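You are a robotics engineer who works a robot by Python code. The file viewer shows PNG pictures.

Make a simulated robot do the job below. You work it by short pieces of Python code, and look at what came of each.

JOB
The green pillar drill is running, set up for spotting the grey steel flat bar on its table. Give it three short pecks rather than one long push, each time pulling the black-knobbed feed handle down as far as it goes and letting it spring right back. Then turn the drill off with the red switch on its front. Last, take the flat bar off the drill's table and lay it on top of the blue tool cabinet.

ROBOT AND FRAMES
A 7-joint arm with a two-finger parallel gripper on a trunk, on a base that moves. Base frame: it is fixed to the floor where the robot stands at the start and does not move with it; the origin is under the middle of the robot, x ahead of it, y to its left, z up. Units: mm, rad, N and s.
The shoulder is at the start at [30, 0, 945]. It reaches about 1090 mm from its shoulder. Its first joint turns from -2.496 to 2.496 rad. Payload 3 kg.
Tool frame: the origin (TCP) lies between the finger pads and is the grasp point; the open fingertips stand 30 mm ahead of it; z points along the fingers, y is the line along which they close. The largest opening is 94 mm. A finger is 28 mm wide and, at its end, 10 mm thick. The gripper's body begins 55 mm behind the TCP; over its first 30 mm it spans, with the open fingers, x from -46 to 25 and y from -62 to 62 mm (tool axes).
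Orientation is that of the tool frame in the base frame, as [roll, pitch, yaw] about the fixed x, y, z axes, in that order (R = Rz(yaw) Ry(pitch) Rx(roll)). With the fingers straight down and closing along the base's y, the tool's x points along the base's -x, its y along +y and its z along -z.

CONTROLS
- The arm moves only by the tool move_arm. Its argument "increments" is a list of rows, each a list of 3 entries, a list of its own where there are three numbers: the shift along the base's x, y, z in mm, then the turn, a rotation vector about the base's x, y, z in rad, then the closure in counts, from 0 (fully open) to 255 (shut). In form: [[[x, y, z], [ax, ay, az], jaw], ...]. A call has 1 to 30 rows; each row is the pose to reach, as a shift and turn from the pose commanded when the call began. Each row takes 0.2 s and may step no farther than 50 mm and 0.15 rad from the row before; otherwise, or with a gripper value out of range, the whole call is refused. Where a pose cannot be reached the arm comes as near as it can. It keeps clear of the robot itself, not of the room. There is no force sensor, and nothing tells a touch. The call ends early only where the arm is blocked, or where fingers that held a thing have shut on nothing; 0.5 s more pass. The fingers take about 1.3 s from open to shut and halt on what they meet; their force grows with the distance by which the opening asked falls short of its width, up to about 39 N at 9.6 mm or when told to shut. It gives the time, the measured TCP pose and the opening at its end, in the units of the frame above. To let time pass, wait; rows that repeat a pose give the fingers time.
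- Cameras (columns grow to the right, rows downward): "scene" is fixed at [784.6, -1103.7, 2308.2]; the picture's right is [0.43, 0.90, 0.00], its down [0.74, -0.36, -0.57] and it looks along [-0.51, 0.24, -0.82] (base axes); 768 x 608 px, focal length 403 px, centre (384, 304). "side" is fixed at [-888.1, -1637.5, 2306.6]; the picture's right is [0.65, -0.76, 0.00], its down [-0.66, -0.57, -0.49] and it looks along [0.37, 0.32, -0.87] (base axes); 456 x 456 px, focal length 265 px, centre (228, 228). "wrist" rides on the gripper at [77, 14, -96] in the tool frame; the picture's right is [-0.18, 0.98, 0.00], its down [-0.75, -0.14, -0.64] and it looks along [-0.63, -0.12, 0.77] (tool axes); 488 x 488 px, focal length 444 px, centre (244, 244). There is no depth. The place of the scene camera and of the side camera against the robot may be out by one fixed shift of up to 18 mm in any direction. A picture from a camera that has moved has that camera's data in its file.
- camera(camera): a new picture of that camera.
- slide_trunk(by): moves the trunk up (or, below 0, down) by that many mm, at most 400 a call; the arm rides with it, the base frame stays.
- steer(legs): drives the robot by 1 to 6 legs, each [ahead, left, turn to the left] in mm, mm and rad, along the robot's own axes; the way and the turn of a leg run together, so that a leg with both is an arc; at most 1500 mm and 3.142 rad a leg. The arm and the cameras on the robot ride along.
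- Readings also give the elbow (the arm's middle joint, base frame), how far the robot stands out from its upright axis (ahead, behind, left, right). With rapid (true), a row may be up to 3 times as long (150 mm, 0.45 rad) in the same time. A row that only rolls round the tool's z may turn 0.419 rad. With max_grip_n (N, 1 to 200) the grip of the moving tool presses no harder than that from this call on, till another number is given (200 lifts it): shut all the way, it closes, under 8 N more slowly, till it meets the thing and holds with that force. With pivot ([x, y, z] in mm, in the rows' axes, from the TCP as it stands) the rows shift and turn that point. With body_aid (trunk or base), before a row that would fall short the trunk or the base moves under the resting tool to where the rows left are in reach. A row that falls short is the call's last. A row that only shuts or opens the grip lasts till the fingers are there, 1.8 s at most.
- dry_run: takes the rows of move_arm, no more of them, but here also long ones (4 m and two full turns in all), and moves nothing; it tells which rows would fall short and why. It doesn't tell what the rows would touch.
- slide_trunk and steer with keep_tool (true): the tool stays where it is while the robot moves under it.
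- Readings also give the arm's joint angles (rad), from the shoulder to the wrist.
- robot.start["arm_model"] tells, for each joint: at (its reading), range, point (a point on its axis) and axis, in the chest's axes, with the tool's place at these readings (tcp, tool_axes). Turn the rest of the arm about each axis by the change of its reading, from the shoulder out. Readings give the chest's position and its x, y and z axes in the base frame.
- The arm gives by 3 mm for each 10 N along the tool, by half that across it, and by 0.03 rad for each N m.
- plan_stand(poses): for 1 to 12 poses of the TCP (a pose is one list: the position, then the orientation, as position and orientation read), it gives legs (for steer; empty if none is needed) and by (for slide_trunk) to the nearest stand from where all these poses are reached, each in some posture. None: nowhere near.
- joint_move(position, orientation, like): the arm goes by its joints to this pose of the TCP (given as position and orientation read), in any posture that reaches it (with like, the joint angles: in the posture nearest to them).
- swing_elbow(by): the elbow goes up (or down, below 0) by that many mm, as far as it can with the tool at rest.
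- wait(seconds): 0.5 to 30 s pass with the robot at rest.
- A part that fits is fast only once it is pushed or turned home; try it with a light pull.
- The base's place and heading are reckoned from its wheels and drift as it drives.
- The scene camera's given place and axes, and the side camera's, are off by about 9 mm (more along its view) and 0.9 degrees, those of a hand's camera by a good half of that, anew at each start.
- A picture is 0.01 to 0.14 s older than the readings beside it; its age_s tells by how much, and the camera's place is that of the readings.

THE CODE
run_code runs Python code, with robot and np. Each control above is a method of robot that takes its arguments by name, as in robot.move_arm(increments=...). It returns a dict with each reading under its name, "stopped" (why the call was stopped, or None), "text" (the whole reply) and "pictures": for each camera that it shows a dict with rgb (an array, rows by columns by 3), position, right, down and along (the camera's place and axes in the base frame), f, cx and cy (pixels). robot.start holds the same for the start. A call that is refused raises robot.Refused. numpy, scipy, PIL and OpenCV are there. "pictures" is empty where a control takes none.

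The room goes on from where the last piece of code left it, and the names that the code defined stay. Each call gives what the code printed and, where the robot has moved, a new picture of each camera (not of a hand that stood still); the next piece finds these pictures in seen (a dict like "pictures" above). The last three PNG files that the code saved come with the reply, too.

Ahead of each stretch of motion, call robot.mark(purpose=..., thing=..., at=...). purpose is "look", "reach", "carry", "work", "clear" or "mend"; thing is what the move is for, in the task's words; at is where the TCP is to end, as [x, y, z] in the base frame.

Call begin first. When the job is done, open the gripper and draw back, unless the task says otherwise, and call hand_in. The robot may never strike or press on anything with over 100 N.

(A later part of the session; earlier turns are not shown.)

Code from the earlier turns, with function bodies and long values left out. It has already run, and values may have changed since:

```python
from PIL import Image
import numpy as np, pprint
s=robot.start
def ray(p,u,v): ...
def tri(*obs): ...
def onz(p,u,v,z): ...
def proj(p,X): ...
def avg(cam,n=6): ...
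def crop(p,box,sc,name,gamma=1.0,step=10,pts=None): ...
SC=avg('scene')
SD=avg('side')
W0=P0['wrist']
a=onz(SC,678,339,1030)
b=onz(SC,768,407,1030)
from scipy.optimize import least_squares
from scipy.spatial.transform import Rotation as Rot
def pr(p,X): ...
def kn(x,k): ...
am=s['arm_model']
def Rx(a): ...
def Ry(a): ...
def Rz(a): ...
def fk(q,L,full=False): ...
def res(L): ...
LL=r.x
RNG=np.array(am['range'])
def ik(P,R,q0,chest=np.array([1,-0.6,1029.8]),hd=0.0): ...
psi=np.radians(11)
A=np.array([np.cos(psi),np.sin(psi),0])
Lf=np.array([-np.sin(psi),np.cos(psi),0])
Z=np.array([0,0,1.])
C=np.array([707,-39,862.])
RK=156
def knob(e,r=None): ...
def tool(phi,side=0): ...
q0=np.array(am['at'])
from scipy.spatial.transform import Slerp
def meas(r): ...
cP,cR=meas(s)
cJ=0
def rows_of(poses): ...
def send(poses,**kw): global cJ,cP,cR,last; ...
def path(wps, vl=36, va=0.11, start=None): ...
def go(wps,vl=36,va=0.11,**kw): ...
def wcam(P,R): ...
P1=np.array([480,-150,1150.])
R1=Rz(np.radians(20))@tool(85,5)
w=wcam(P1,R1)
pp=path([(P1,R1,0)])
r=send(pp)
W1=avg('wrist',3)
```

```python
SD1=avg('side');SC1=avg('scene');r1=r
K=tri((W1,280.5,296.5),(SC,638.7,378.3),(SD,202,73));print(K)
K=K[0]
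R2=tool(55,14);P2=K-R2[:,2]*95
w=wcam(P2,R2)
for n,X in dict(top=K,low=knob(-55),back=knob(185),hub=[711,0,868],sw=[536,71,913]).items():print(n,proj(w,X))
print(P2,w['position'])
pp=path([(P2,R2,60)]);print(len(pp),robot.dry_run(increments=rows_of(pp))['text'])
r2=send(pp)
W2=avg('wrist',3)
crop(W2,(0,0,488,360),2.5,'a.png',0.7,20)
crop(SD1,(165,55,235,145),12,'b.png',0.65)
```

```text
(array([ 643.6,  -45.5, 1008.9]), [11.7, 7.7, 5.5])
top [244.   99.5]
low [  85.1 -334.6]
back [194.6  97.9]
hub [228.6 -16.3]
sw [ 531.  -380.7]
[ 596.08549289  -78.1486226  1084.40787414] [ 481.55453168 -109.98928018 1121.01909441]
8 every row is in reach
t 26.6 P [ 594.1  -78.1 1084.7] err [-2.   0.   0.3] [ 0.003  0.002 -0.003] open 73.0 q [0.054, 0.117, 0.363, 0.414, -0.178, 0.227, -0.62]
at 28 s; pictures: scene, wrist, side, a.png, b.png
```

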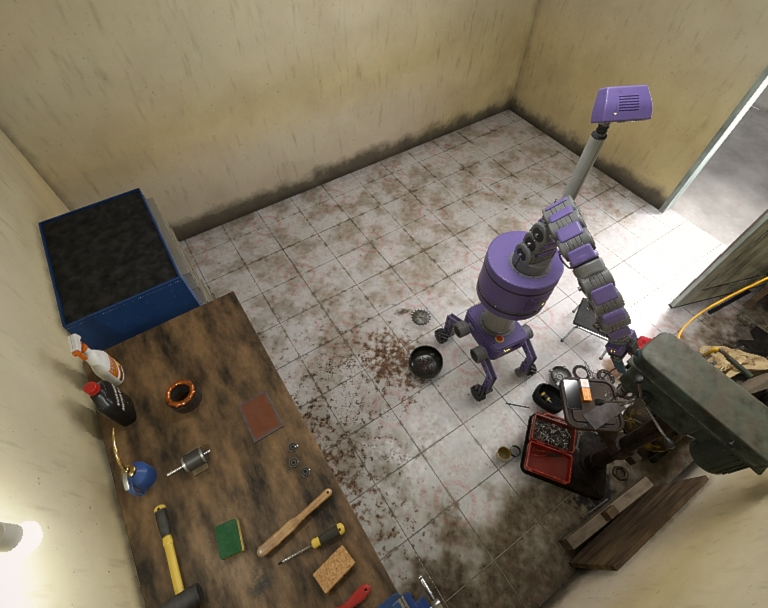

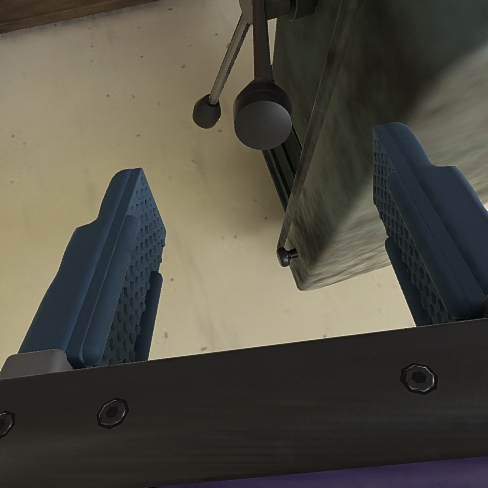

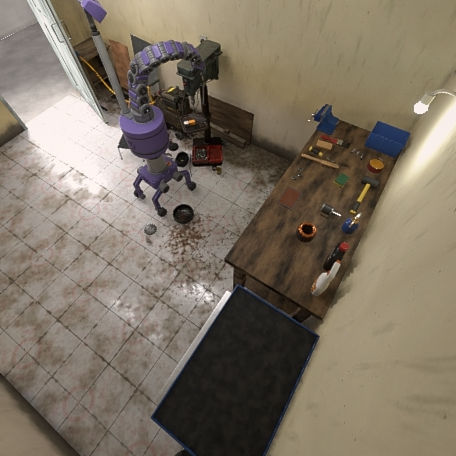

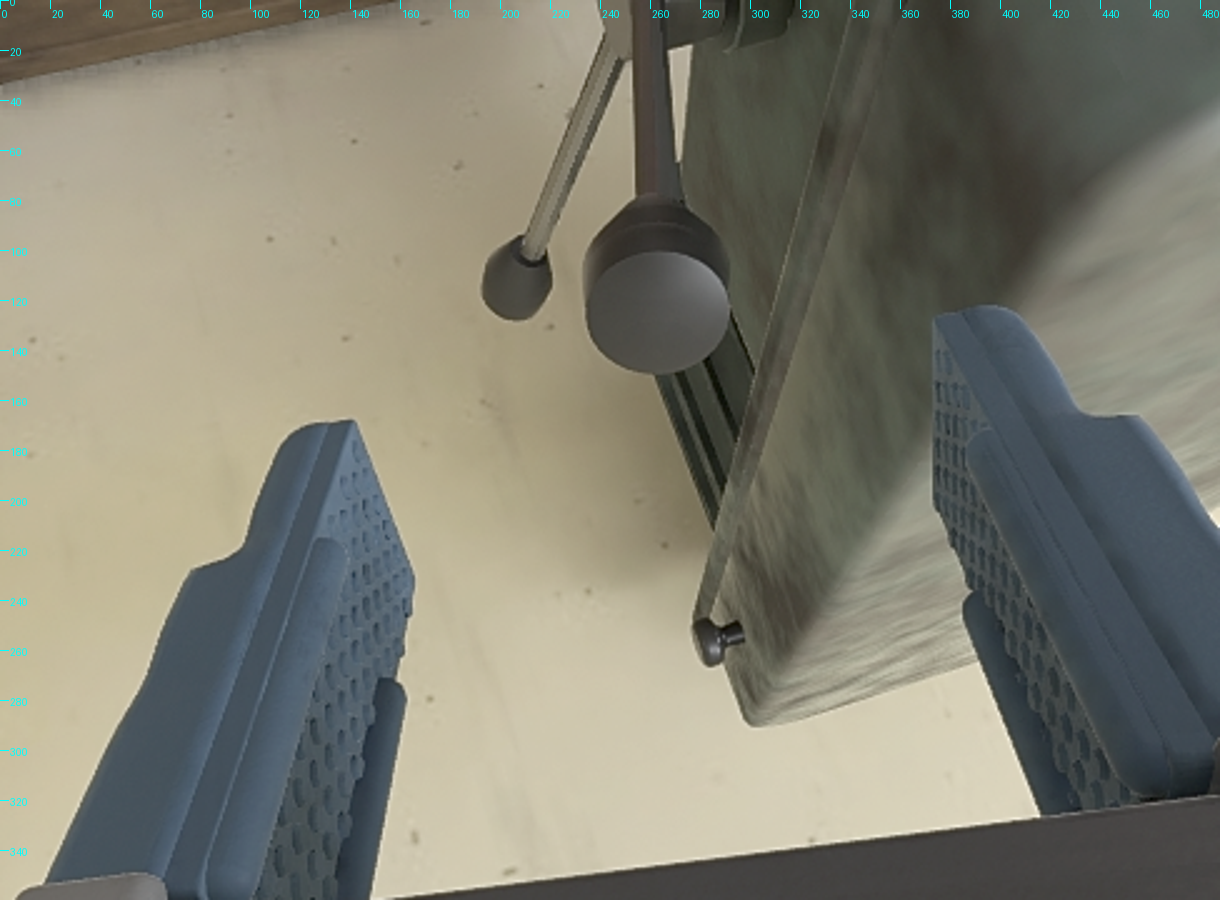

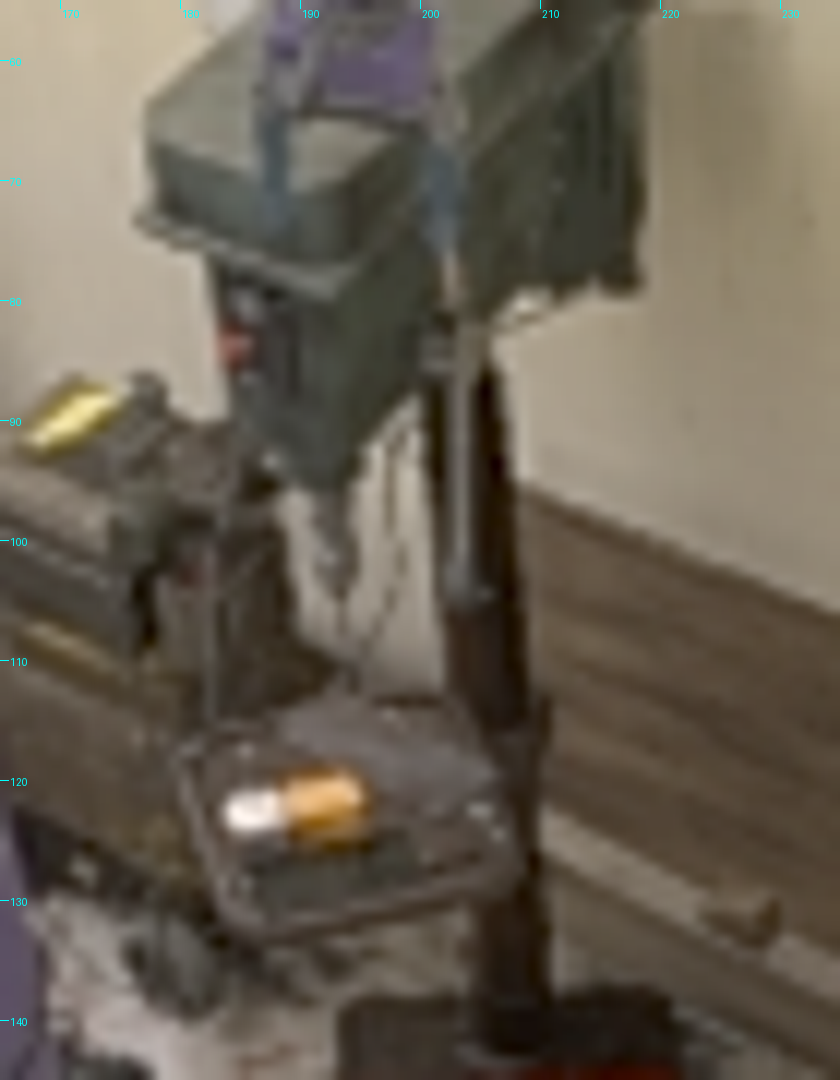

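```python
crop(W1,(150,0,410,170),5,'a.png',0.7,10)
crop(W0,(290,0,488,200),6,'b.png',0.7,10)
crop(W1,(200,200,370,330),7,'c.png',0.7,10)
```

```text
at 28 s; pictures: a.png, b.png, c.png
```

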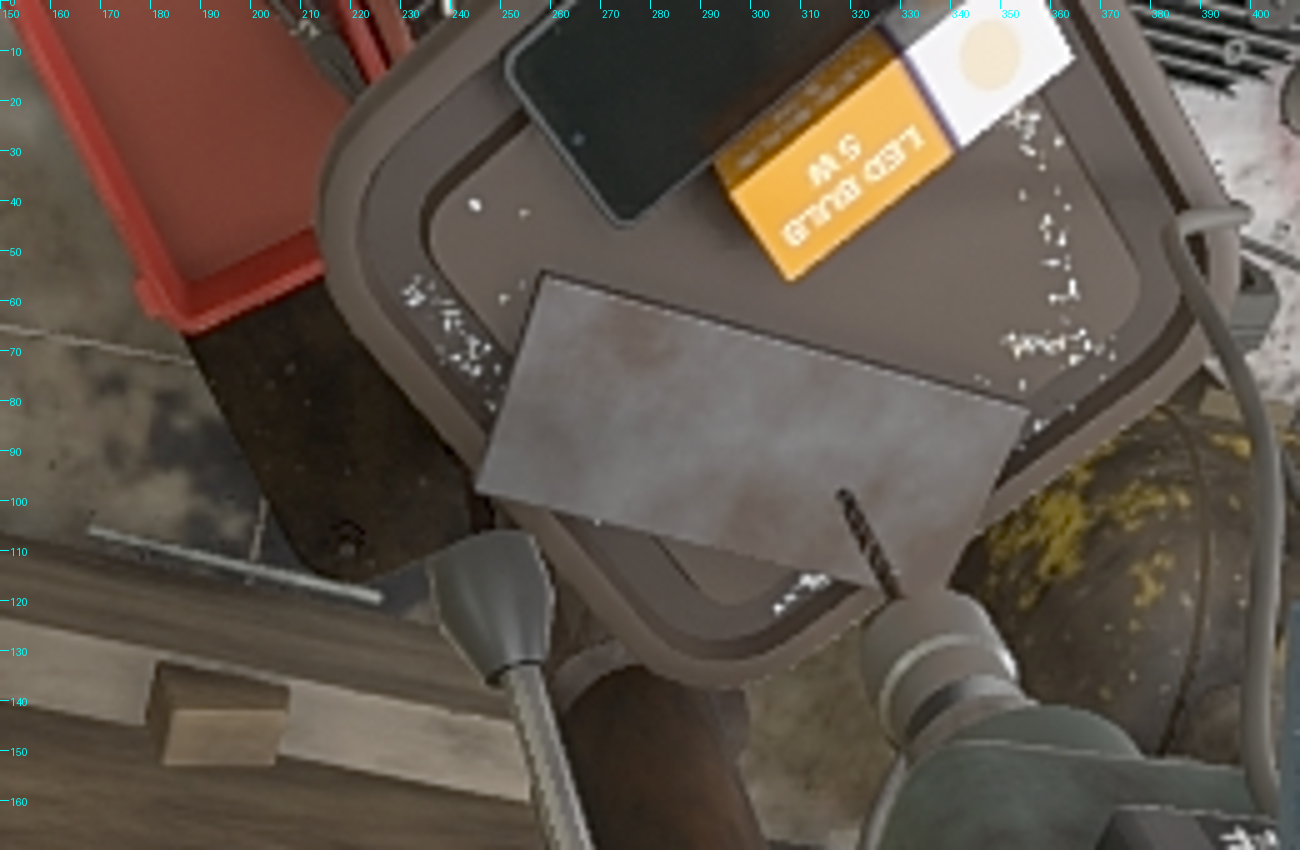

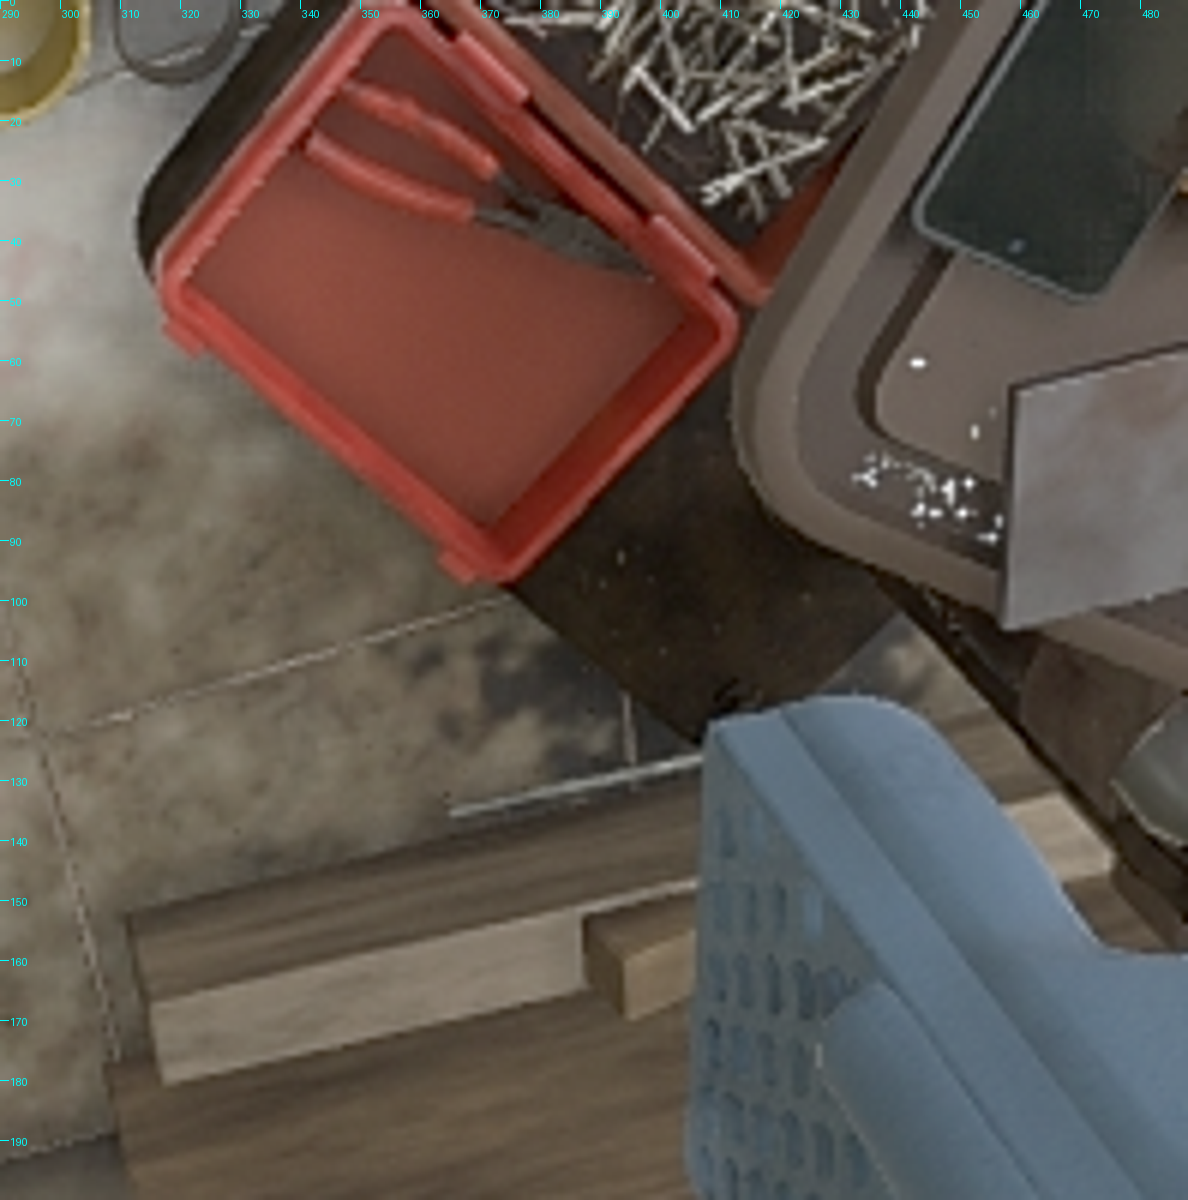

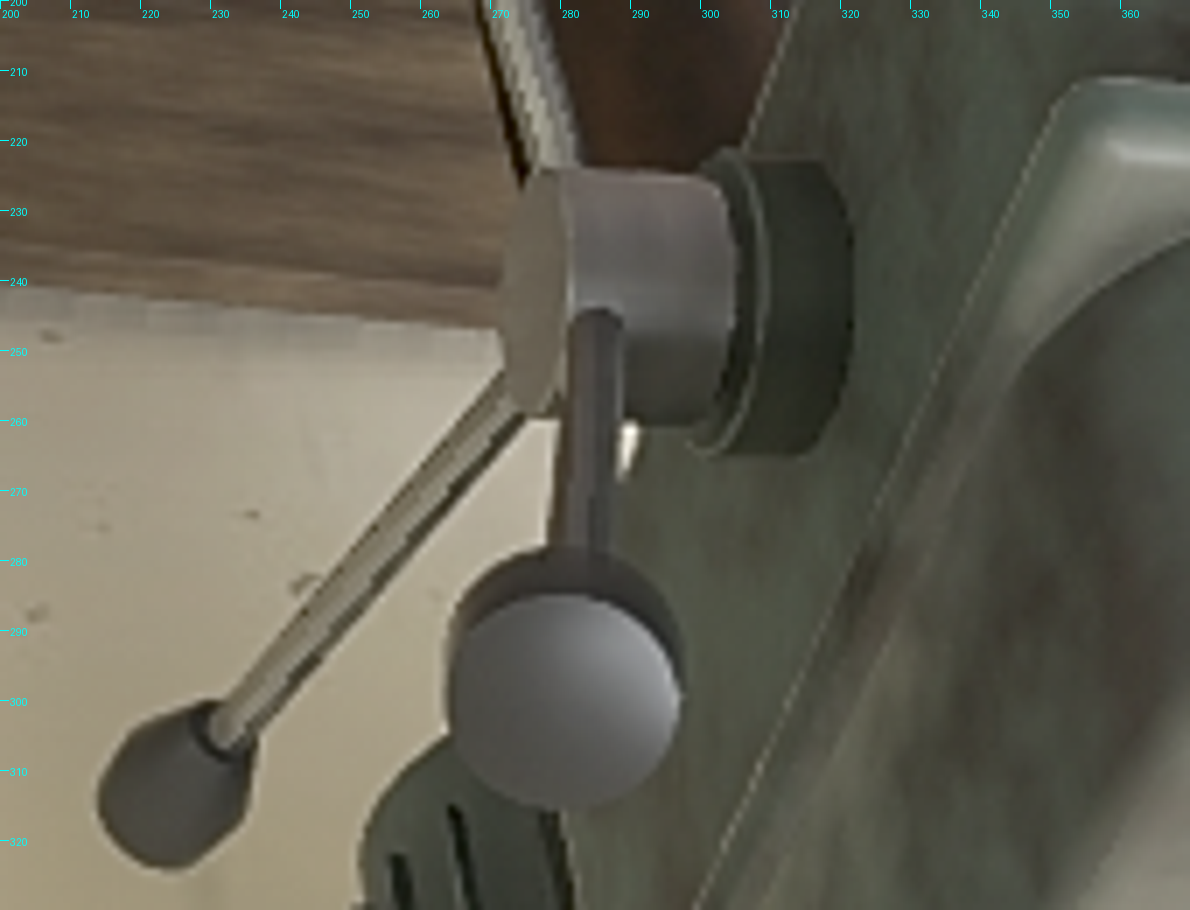

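```python
views={'W0':(W0,meas(s)),'W1':(W1,meas(r1)),'W2':(W2,meas(r2)),'SC':(SC,None),'SD':(SD,None)}
obs={
'k0':dict(W1=(280.7,296.5),W2=(262.5,115),SC=(638.7,378.5),SD=(202,73)),
'k2':dict(W1=(224.5,313.5),W2=(206.5,113.5),SC=(670.8,445)),
'k1':dict(W1=(248.3,117),SC=(597.8,401.8),SD=(203.5,103.8)),
'hub':dict(W1=(276.6,241.7),SC=(639.8,403.5)),
'c1':dict(W0=(459.2,64.6),W1=(258.8,55.2),SC=(583,415.5)),
'c2':dict(W0=(457.7,105),W1=(245.2,98),SC=(595.8,429.8)),
'dot':dict(W0=(459.6,40.8),W1=(265.5,27.8)),
'chip':dict(W0=(443,60.4),W1=(245,41)),
'chip2':dict(W0=(452.5,72),W1=(251,59.6)),
'rod':dict(W0=(365,135.5),W1=(168,106)),
'rod2':dict(W1=(226.4,119.5),SC=(607.5,499.3)),
'blk':dict(W0=(394,160),W1=(184.4,142.2)),
'blk2':dict(W0=(394.3,169.8),W1=(182.4,153)),
'beam':dict(W0=(315,167),W1=(100.5,113.8)),
'tile':dict(W0=(297.5,123),W1=(96.3,56.3)),
'cknob':dict(W2=(283,256.5),SC=(731.3,443),SD=(216,53.4)),
'b1':dict(W1=(308.2,56.2),SC=(592.3,400.5)),
'b2':dict(W1=(296,38.5),SC=(583.5,400.3)),
'b3':dict(W1=(364.8,11.8),SC=(588,379.2)),
'sw':dict(SC=(629.3,352.5),SD=(184.4,83.8)),
'cabFL':dict(SC=(139,188),SD=(151.5,417)),
'cabFR':dict(SC=(180,277.5),SD=(237,286)),
'cabBR':dict(SC=(65,327.5),SD=(319.5,337)),
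'bench':dict(SC=(233,291.5),SD=(224.5,261)),
'bowl':dict(SC=(426,361.8),SD=(183.3,213.5)),
'gear':dict(SC=(421,317),SD=(150.5,229.5)),
}
fing=[(1,-1,93.9,111.3,173.2),(-1,-1,93.9,138.5,236.5),(1,1,93.9,407.5,120.5),(-1,1,93.9,404.5,193),(1,-1,73,141,168),(-1,-1,73,166,232.5),(1,1,73,373,127),(-1,1,73,373,200)]
def corr(p,d,R=None):
    R=np.eye(3) if R is None else R
    M=Rot.from_rotvec(R@d[3:]).as_matrix();q=dict(p)
    q['position']=p['position']+R@d[:3]
    for k in('right','down','along'):q[k]=M@p[k]
    return q
Rs0=meas(s)[1];CT=Rs0.T@np.c_[W0['right'],W0['down'],W0['along']]
def wR(p): return np.c_[p['right'],p['down'],p['along']]@CT.T
def cams(x): return {n:(corr(p,x[:6],wR(p)) if n[0]=='W' else corr(p,x[6:12] if n[:2]=='SC' else x[12:18])) for n,(p,m) in views.items()}
WT=wcam(np.zeros(3),np.eye(3))
def BA():
    global X,PT,CM
    names=[n for n in obs if n not in('k0','k1','k2','hub')]
    def pts(x):
        d={n:x[27+3*i:30+3*i] for i,n in enumerate(names)}
        h=x[19:25]
        for k in range(3):d['k%d'%k]=kn(h,k)
        d['hub']=h[:3]+x[25]*np.array([-np.sin(h[3]),np.cos(h[3]),0]);return d
    def res(x):
        cm=cams(x);d=pts(x);o=[]
        for n in obs:
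            for v,uv in obs[n].items():o+=list((pr(cm[v],d[n])-uv)/0.7)
        w=corr(WT,x[:6])
        for sx,sy,op,u,v in fing:o+=list((pr(w,[sx*x[18],sy*op/2,x[26]])-[u,v])/2)
        o+=list(x[:3]/4)+list(x[3:6]/0.007)+list(x[6:9]/12)+list(x[9:12]/0.012)+list(x[12:15]/12)+list(x[15:18]/0.012)+[(x[18]-13)/2,(x[26]-30)/1]
        return np.array(o)
    x0=np.r_[np.zeros(18),13,707,-40,862,0.19,156,1.13,30,30,np.concatenate([tri(*[(views[v][0],*uv) for v,uv in obs[n].items()])[0] for n in names])]
    r=least_squares(res,x0,loss='soft_l1',x_scale='jac');X=r.x;PT=pts(X);CM=cams(X)
    np.set_printoptions(suppress=True)
    print('cost',r.cost,'wrist',X[:6].round(3),'sc',X[6:12].round(3),'sd',X[12:18].round(3),X[18:27].round(3))
    sd=np.sqrt(np.diag(np.linalg.inv(r.jac.T@r.jac)));print('sd',sd[:6].round(3),sd[18:27].round(3))
    for n in obs:print(n,PT[n].round(1),{v:(pr(CM[v],PT[n])-uv).round(1).tolist() for v,uv in obs[n].items()})
    w=corr(WT,X[:6]);print([(pr(w,[sx*X[18],sy*op/2,X[26]])-[u,v]).round(1).tolist() for sx,sy,op,u,v in fing])
BA()
```

```text
cost 12.472479856623995 wrist [ 2.984 -6.739  0.462 -0.012 -0.001  0.   ] sc [ 2.762  1.083  4.641  0.005 -0.008 -0.01 ] sd [ 0.787  0.18  -4.655  0.007  0.    -0.007] [ 13.443 732.264 -21.812 856.559   0.171 161.18    1.126  37.567  28.802]
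sd [0.612 0.486 1.397 0.002 0.003 0.002] [0.301 3.575 1.183 2.981 0.005 1.578 0.004 1.11  1.433]
k0 [ 663.9  -33.6 1002.1] {'W1': [0.3, 0.3], 'W2': [-0.1, -0.1], 'SC': [-0.1, -0.3], 'SD': [-0.1, -0.2]}
k2 [890.6   5.6 843.9] {'W1': [0.1, 0.4], 'W2': [-0.4, -0.6], 'SC': [0.4, -0.2]}
k1 [642.3 -37.4 723.8] {'W1': [-0.4, 0.0], 'SC': [0.2, 0.2], 'SD': [-0.2, 0.3]}
hub [725.9  15.2 856.6] {'W1': [-0.2, 0.1], 'SC': [0.3, -1.0]}
c1 [639.9  12.  483.7] {'W0': [0.3, 0.1], 'W1': [-0.1, -0.1], 'SC': [-0.3, 0.3]}
c2 [716.3  15.4 490.1] {'W0': [0.1, -0.0], 'W1': [-0.0, 0.1], 'SC': [-0.3, 0.1]}
dot [594.5   4.9 488.9] {'W0': [0.0, -0.1], 'W1': [-0.1, 0.0]}
chip [626.7 -18.  481.4] {'W0': [0.1, -0.2], 'W1': [-0.2, 0.1]}
chip2 [654.    4.  475.9] {'W0': [0.1, -0.3], 'W1': [-0.2, 0.2]}
rod [1017.2  -57.   -11.5] {'W0': [0.0, -0.0], 'W1': [-0.0, 0.0]}
rod2 [1005.1  122.5   -8.2] {'W1': [-0.1, -0.2], 'SC': [0.4, -0.0]}
blk [1033.1   -4.6  141.6] {'W0': [-0.0, 0.2], 'W1': [0.1, -0.1]}
blk2 [1078.2    2.   125.4] {'W0': [-0.0, 0.1], 'W1': [0.1, -0.1]}
beam [1046.1 -235.7   84.6] {'W0': [-0.0, 0.2], 'W1': [0.1, -0.1]}
tile [ 920.8 -271.5   18.2] {'W0': [-0.1, 0.8], 'W1': [0.3, -0.4]}
cknob [ 960.4   57.8 1005.6] {'W2': [0.4, 0.1], 'SC': [-0.7, 0.7], 'SD': [1.0, 0.1]}
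b1 [606.   82.4 516. ] {'W1': [0.0, 0.0], 'SC': [-0.1, 0.0]}
b2 [588.   52.3 511. ] {'W1': [-0.1, -0.1], 'SC': [0.6, -0.0]}
b3 [515.4 136.1 519.5] {'W1': [0.0, 0.0], 'SC': [-0.1, 0.0]}
sw [559.3  91.1 909. ] {'SC': [-0.1, 0.1], 'SD': [-0.3, -0.2]}
cabFL [-1210.  -1483.4   955. ] {'SC': [0.1, -0.1], 'SD': [0.1, 0.1]}
cabFR [ -545.7 -1405.1   947.7] {'SC': [0.3, -0.3], 'SD': [0.6, 0.2]}
cabBR [ -487.2 -1857.    946.7] {'SC': [-0.2, 0.1], 'SD': [-0.4, -0.1]}
bench [ -454.7 -1231.9   851.5] {'SC': [-0.2, 0.2], 'SD': [-0.4, -0.2]}
bowl [ -88.8 -361.1   43.6] {'SC': [0.1, -0.1], 'SD': [0.2, 0.1]}
gear [-416.1 -210.8   -6.9] {'SC': [-0.1, 0.1], 'SD': [-0.1, -0.1]}
[[0.0, -0.3], [0.5, -0.3], [-0.0, 0.5], [-0.8, 1.5], [1.2, -0.5], [0.8, -0.7], [-0.7, 0.2], [-0.6, -0.5]]
at 28 s; pictures: none, as the robot has not moved
```

```python
psi=np.radians(10.2);A=np.array([np.cos(psi),np.sin(psi),0]);Lf=np.array([-np.sin(psi),np.cos(psi),0])
RK=X[23];E0=np.degrees(X[24]);C=PT['k0']-RK*(-A*np.cos(X[24])+Z*np.sin(X[24]))
D=np.c_[A,Lf,Z]
def dr(P): return (D.T@(np.array(P)-C*[1,1,0])).round(1)
def plane(p,a,b):
    o,d1=ray(p,*a);d2=ray(p,*b)[1];n=np.cross(d1,d2);n/=np.linalg.norm(n);return n,n@o
def hit(p,uv,pl):
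    o,d=ray(p,*uv);return o+d*(pl[1]-pl[0]@o)/(pl[0]@d)
pl=plane(CM['SC'],(636,368),(757,473))
print('rim',[dr(hit(CM['W2'],uv,pl)) for uv in[(340,0),(278,245)]],[dr(hit(CM['W1'],uv,pl)) for uv in[(352,213),(299,330)]])
pl=plane(CM['SC'],(648,362),(768,457))
print('cover top edge',[dr(hit(CM['W2'],uv,pl)) for uv in[(410,105),(315,265)]])
ch=tri((CM['W1'],338,135),(CM['SC'],621.5,391.5),(CM['SD'],193,101));print('chuck',ch,dr(ch[0]))
o,d=ray(CM['W1'],318.3,98);t=((ch[0]-o)[:2]@d[:2])/(d[:2]@d[:2]);print('bit tip',o+t*d)
print('bar',[onz(CM['W1'],u,v,487) for u,v in[(258.8,55.2),(245.2,98),(355.6,82)]],'sw',dr(PT['sw']))
def hp(e,off=4):
    phi=np.interp(e,[-40,0,E0,80],[0,22,48,54]);R=tool(phi,13)
    return knob(e)-R[:,2]*off,R
q=np.array(r2['joint angles'])
for e in (64.5,50,35,20,5,-10,-25,-40):
    q,er=ik(*hp(e),q);print(e,hp(e)[0].round(),q.round(2),round(er,1))
```

```text
rim [array([-130.4,   28.3, 1001.2]), array([416.3,  65.7, 945.3])] [array([-158.8,   36. ,  992.6]), array([  1.4,  39.3, 985.4])]
cover top edge [array([-100.9,   52.8, 1035.7]), array([ 292.8,   81.6, 1016.8])]
chuck (array([647.7, 109.2, 686.9]), [1.2, 1.3, 2.2]) [-60.  143.4 686.9]
bit tip [647.59747005 109.28204676 567.54222265]
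bar [array([639. ,  11.4, 487. ]), array([717.3,  16.2, 487. ]), array([628.3, 197.5, 487. ])] sw [-150.3  141.3  909. ]
64.5 [ 661.  -35. 1005.] [-0.12  0.18  0.45  0.41 -0.17  0.12 -0.74] 0.0
50 [628. -41. 983.] [ 0.01  0.17  0.52  0.48 -0.27  0.04 -0.85] 0.0
35 [599. -46. 951.] [ 0.13  0.19  0.62  0.53 -0.44 -0.03 -0.99] 0.0
20 [580. -50. 914.] [ 0.27  0.24  0.63  0.57 -1.02 -0.1  -0.62] 0.0
5 [571. -51. 872.] [ 0.31  0.31  0.63  0.58 -1.32 -0.17 -0.51] 0.0
-10 [572. -51. 830.] [ 0.25  0.38  0.62  0.55 -1.54 -0.27 -0.38] 0.0
-25 [585. -49. 789.] [ 0.1   0.45  0.59  0.49 -1.57 -0.4  -0.26] 0.0
-40 [607. -45. 753.] [-0.05  0.53  0.51  0.43 -1.38 -0.54 -0.13] 0.0
at 28 s; pictures: none, as the robot has not moved
```

```python
t=tri((CM['W1'],353,212),(CM['SC'],631,360),(CM['SD'],192.5,80));print('rim corner',t,dr(t[0]))
for z in(950,960,970,980,990):
    print(z,[dr(onz(CM['W2'],*uv,z))[:2] for uv in[(339,0),(277.5,247)]],[dr(onz(CM['W1'],*uv,z))[:2] for uv in[(352,213),(299,330)]],[dr(onz(CM['SC'],*uv,z))[:2] for uv in[(631.5,362),(760,475)]])
print('knob dia',58.3*((PT['k0']-CM['W2']['position'])@CM['W2']['along'])/443.5)
w=corr(WT,X[:6])
for uv in[(385,122),(407,128),(430,164),(455,167),(488,215)]:
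    o,d=ray(w,*uv);print(uv,(o+d*(11-o[0])/d[0]).round(1))
```

```text
rim corner (array([594.4,  20. , 956.3]), [6.1, 10.6, 4.6]) [-128.3   65.1  956.3]
950 [array([-72.1,  61. ]), array([409.2,  62.7])] [array([-125.5,   61.3]), array([50.5, 60.2])] [array([-121.2,   78.5]), array([361.2,  64.5])]
960 [array([-83.6,  54.5]), array([369. ,  56.1])] [array([-133.3,   55.4]), array([36.6, 54.3])] [array([-121.4,   70.1]), array([357.5,  56.2])]
970 [array([-95.,  48.]), array([328.8,  49.5])] [array([-141.2,   49.4]), array([22.7, 48.4])] [array([-121.5,   61.6]), array([353.9,  47.8])]
980 [array([-106.4,   41.5]), array([288.6,  42.9])] [array([-148.9,   43.5]), array([ 8.9, 42.4])] [array([-121.6,   53.2]), array([350.2,  39.4])]
990 [array([-117.8,   35.1]), array([248.5,  36.4])] [array([-156.7,   37.6]), array([-5. , 36.5])] [array([-121.7,   44.8]), array([346.5,  31.2])]
knob dia 29.068385517194628
(385, 122) [11.  42.  35.5]
(407, 128) [11.  47.  29.1]
(430, 164) [11.  46.8  7.4]
(455, 167) [11.  52.1  4. ]
(488, 215) [ 11.   51.6 -17. ]
at 28 s; pictures: none, as the robot has not moved
```

```python
Pg,Rg=hp(E0)
robot.mark(purpose='reach',thing='black-knobbed feed handle',at=Pg.round().tolist())
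r=go([(Pg-Rg[:,2]*50,Rg,122),(Pg,Rg,122)],vl=22)
def wc(p): return corr(p,X[:6],wR(p))
W3=r['pictures']['wrist'] if 'wrist' in r['pictures'] else avg('wrist',1)
print(proj(wc(W3),PT['k0']))
crop(wc(W3),(0,0,488,400),2,'a.png',0.7,20,pts=[PT['k0'],meas(r)[0]])
```

```text
t 30.7 P [ 659.8  -33.8 1005.3] err [-1.7  1.2  0.3] [ 0.003 -0.    -0.002] open 48.9 q [-0.106, 0.178, 0.447, 0.415, -0.187, 0.108, -0.714]
[258.  236.4]
at 32 s; pictures: scene, wrist, side, a.png
```

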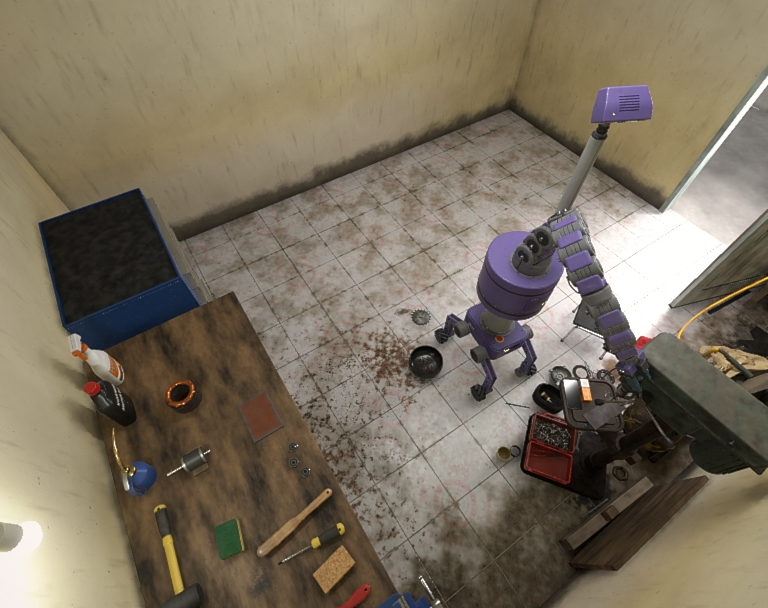

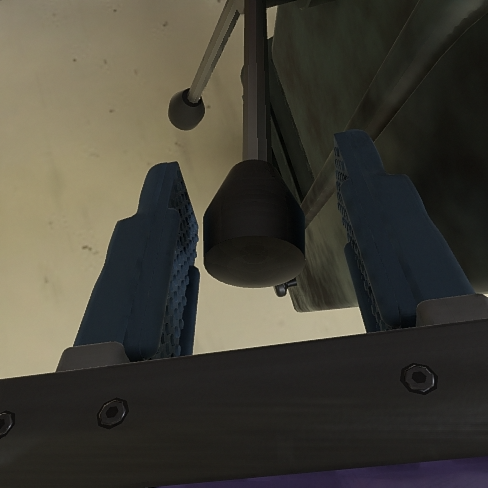

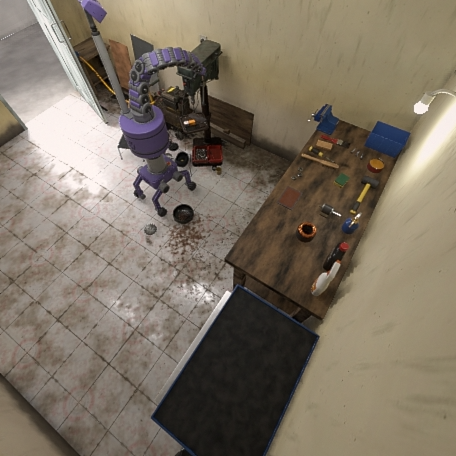

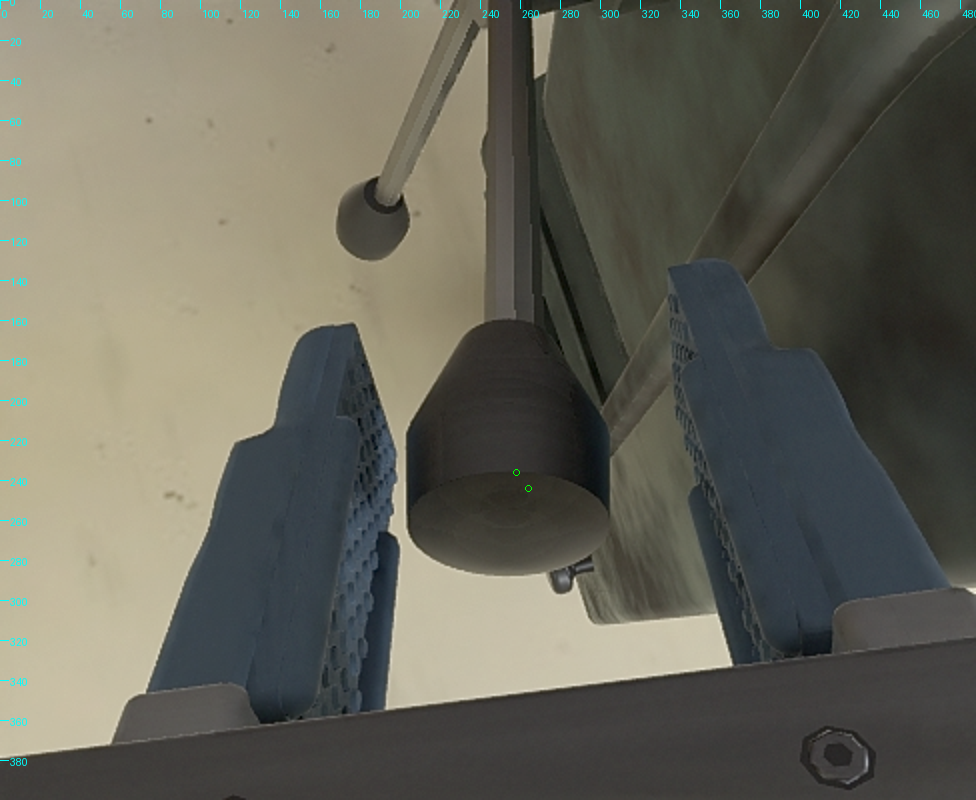

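```python
C=C-Lf*2.0
Pg,Rg=hp(E0)
SCa=avg('scene');SDa=avg('side')
robot.mark(purpose='work',thing='black-knobbed feed handle',at=hp(0)[0].round().tolist())
r=send([(Pg,Rg,160),(Pg,Rg,255)],max_grip_n=30)
Wg=avg('wrist',1)
def arc(e0,e1,j,step=7):
    n=max(1,int(np.ceil(abs(e1-e0)/step+(1 if abs(e1-e0)>step else 0))));w=np.array([min(1,(i+1)/2,(n-i)/2) for i in range(n)])
    return [(*hp(e0+(e1-e0)*t),j) for t in np.cumsum(w)/w.sum()]
def rep(r,e):
    P,R=meas(r);d=P-hp(e)[0];a=np.radians(e);up=A*np.sin(a)+Z*np.cos(a);out=-A*np.cos(a)+Z*np.sin(a)
    print('  e',e,'lag',round(d@up,1),'radial',round(d@out,1),'lat',round(d@Lf,1),'chest',r['chest position']);return d@up
rep(r,E0)
if 22<r['opening']<33:
    r=send(arc(E0,35,255));rep(r,35)
Wh=avg('wrist',1);SCb=avg('scene');SDb=avg('side')
def side_by(ps,box,sc,name,g=0.65,step=10):
    ims=[]
    for p in ps:crop(p,box,sc,'/tmp/t.bmp',g,step);ims.append(Image.open('/tmp/t.bmp').copy())
    im=Image.new('RGB',(sum(i.width for i in ims),ims[0].height));x=0
    for i in ims:im.paste(i,(x,0));x+=i.width
    im.save(name)
side_by([SDa,SDb],(175,75,220,135),14,'a.png')
side_by([SCa,SCb],(585,365,655,435),10,'b.png')
side_by([Wg,Wh],(130,0,400,330),2.5,'c.png',0.6,20)
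```

```text
t 40.2 P [ 660.9  -36.  1005.2] err [-1.   0.9  0.2] [ 0.004 -0.    -0.002] open 29.1 q [-0.106, 0.178, 0.449, 0.412, -0.187, 0.112, -0.716]
  e 64.52145023146223 lag -0.6 radial 0.6 lat 1.1 chest [2.9, -1.2, 1029.1]
t 42.6 P [599.1 -46.  953.4] err [-0.6  2.1  2.1] [-0.006 -0.005  0.005] open 29.0 q [0.148, 0.187, 0.613, 0.538, -0.442, -0.03, -0.983]
  e 35 lag 1.6 radial 1.3 lat 2.2 chest [1.9, -1.5, 1029.6]
at 49 s; pictures: scene, wrist, side, a.png, b.png, c.png
```

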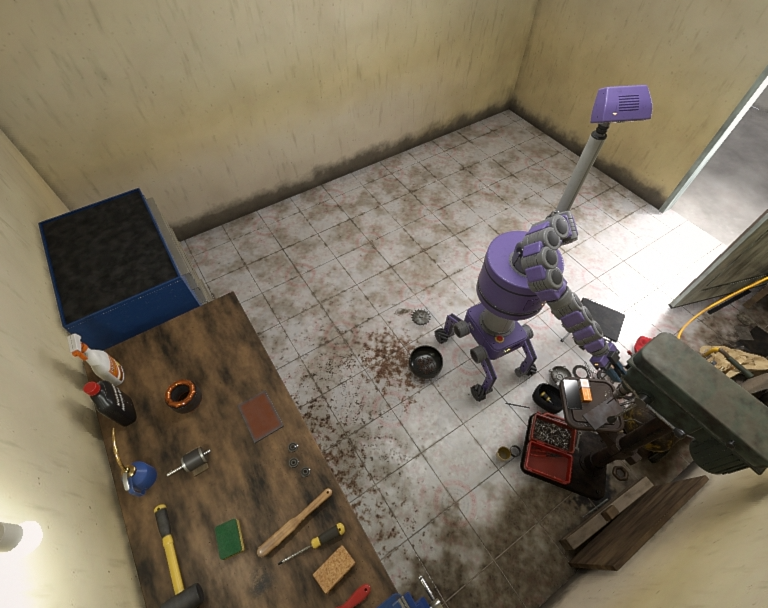

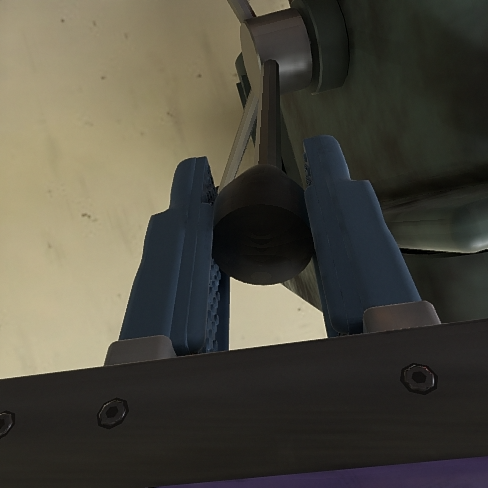

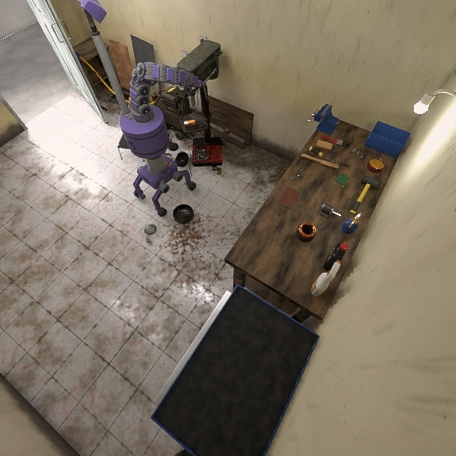

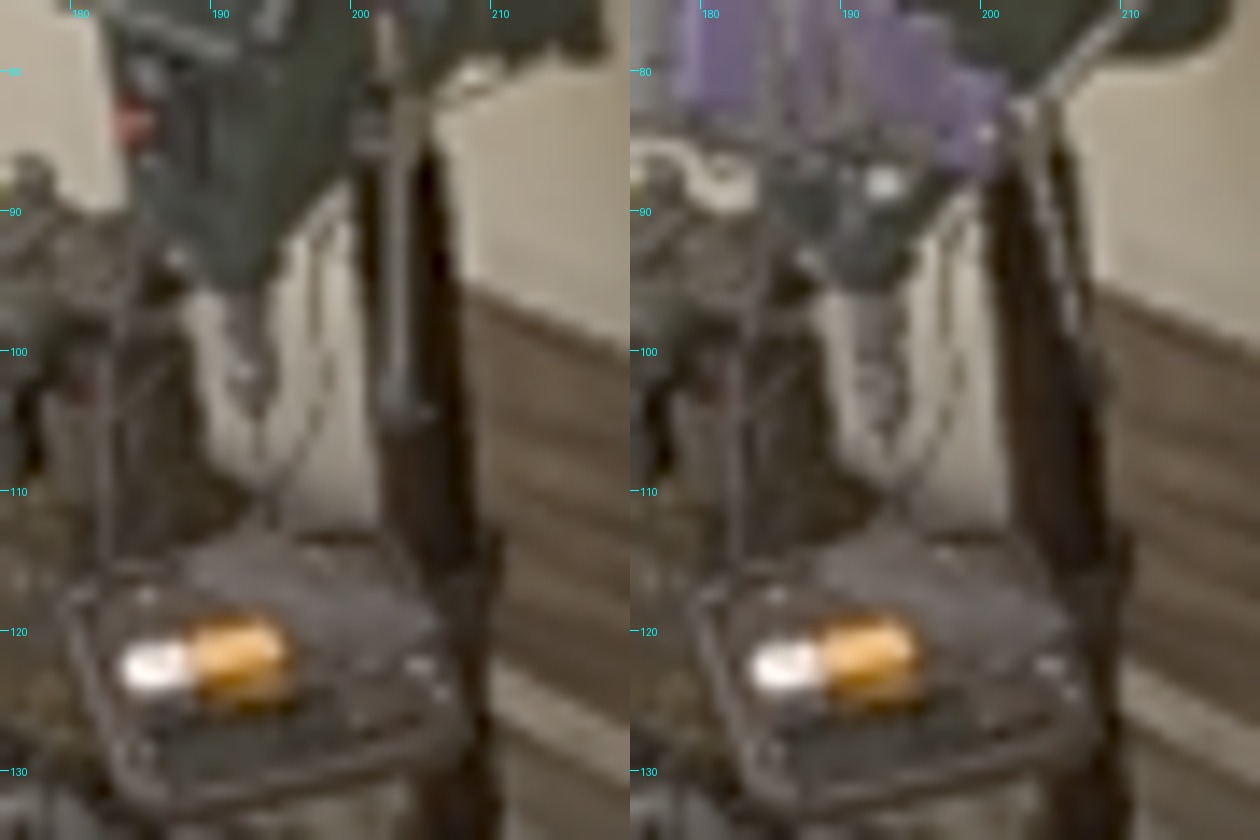

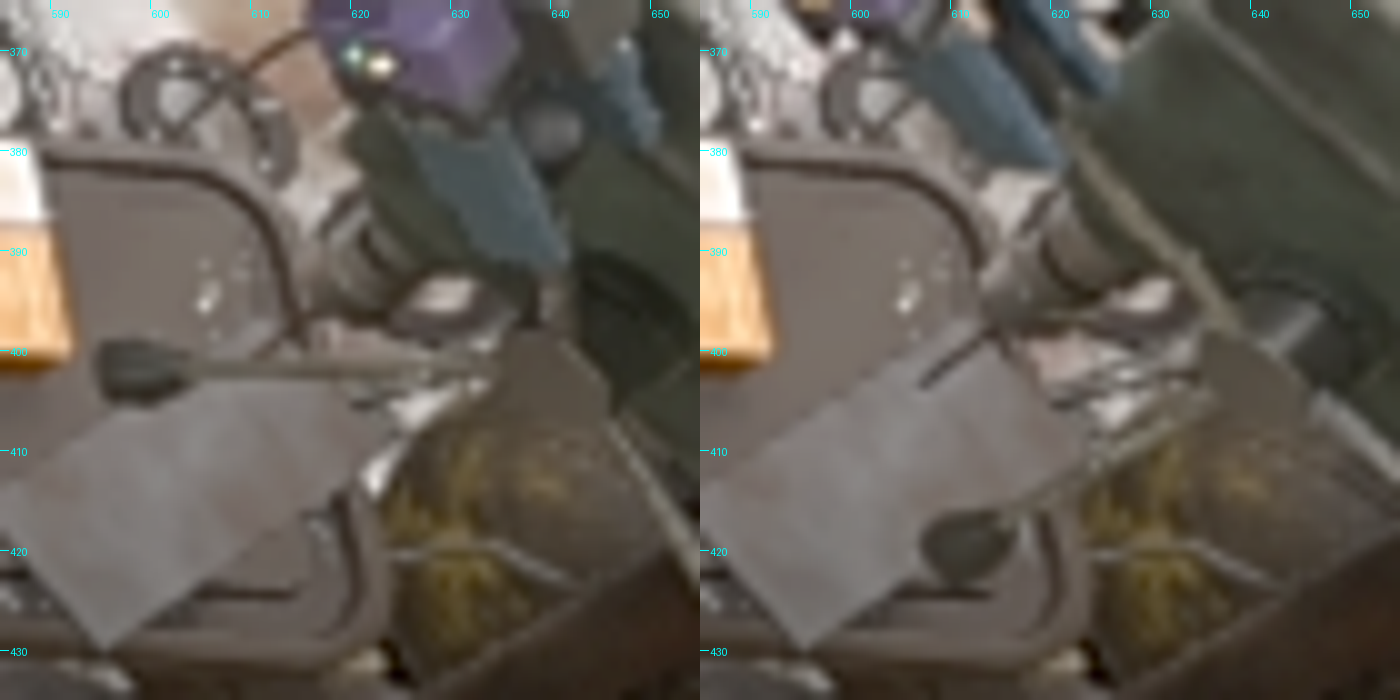

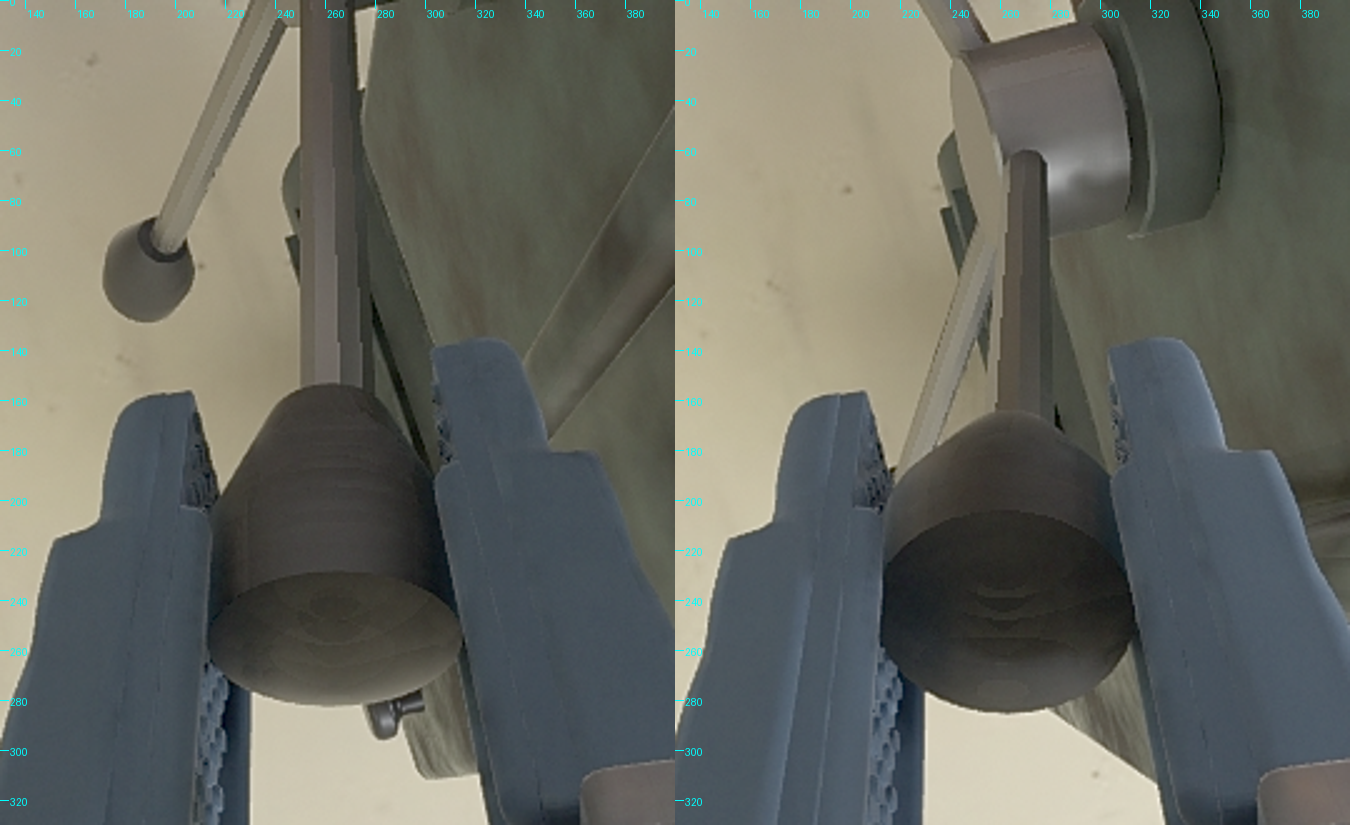

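```python
for z in (690,670,567,550,530,487):print(z,proj(CM['SC'],[647.7,109.2,z]),proj(CM['SD'],[647.7,109.2,z]))
# vertical line through both tip rays
o1,d1=ray(CM['W1'],318.3,98);o2,d2=ray(CM['SC'],607.2,403.5)
t=np.linalg.solve(np.c_[d1[:2],-d2[:2]],(o2-o1)[:2]);print(o1+t[0]*d1,o2+t[1]*d2)
print('hub pred',proj(wc(Wh),PT['hub']),'low knob',[(e,proj(CM['SC'],knob(e-120)+2*Lf)) for e in (38,35,32)])
```

```text
690 [621.6 391.4] [192.8 100.6]
670 [619.3 393.2] [193.  102.5]
567 [608.1 401.9] [194.3 111.9]
550 [606.4 403.2] [194.5 113.3]
530 [604.4 404.8] [194.7 115.1]
487 [600.2 408.1] [195.2 118.7]
[650.12261294 112.43759823 560.53150468] [650.12261294 112.43759823 548.79394243]
hub pred [251.1  58. ] low knob [(38, array([609.1, 417.5])), (35, array([610.7, 419.2])), (32, array([612.4, 420.9]))]
at 49 s; pictures: none, as the robot has not moved
```

```python
e=35;prev=1.6
while e>-30:
    e2=e-4.6
    r=send([(*hp((e+e2)/2),255),(*hp(e2),255)]);e=e2;lag=rep(r,e)
    if r['stopped'] or lag-prev>1.6 or lag>5.5 or r['opening']<26:break
    prev=lag
Wi=r['pictures'].get('wrist') or avg('wrist',1);SCc=avg('scene',3)
side_by([SCb,SCc],(585,365,665,445),8,'b.png')
side_by([Wh,Wi],(130,0,400,330),2.5,'c.png',0.6,20)
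```

```text
t 51.9 P [592.5 -48.6 943.3] err [-0.2  0.8  3. ] [-0.001 -0.005  0.002] open 29.9 q [0.188, 0.199, 0.637, 0.553, -0.599, -0.047, -0.916]
  e 30.4 lag 2.5 radial 1.6 lat 0.8 chest [2.2, -1.0, 1029.0]
t 53.2 P [586. -49. 930.] err [-0.6  1.5  1.2] [ 0.006 -0.002  0.005] open 30.0 q [0.232, 0.216, 0.644, 0.564, -0.84, -0.063, -0.747]
  e 25.799999999999997 lag 0.9 radial 0.9 lat 1.6 chest [2.5, -0.3, 1030.2]
t 54.2 P [581.8 -49.2 920.3] err [0.3 2.2 3.5] [ 0.008 -0.012  0.003] open 30.0 q [0.269, 0.234, 0.648, 0.574, -0.974, -0.087, -0.686]
  e 21.199999999999996 lag 3.5 radial 0.6 lat 2.1 chest [2.3, -0.6, 1030.2]
at 57 s; pictures: scene, wrist, side, b.png, c.png
```

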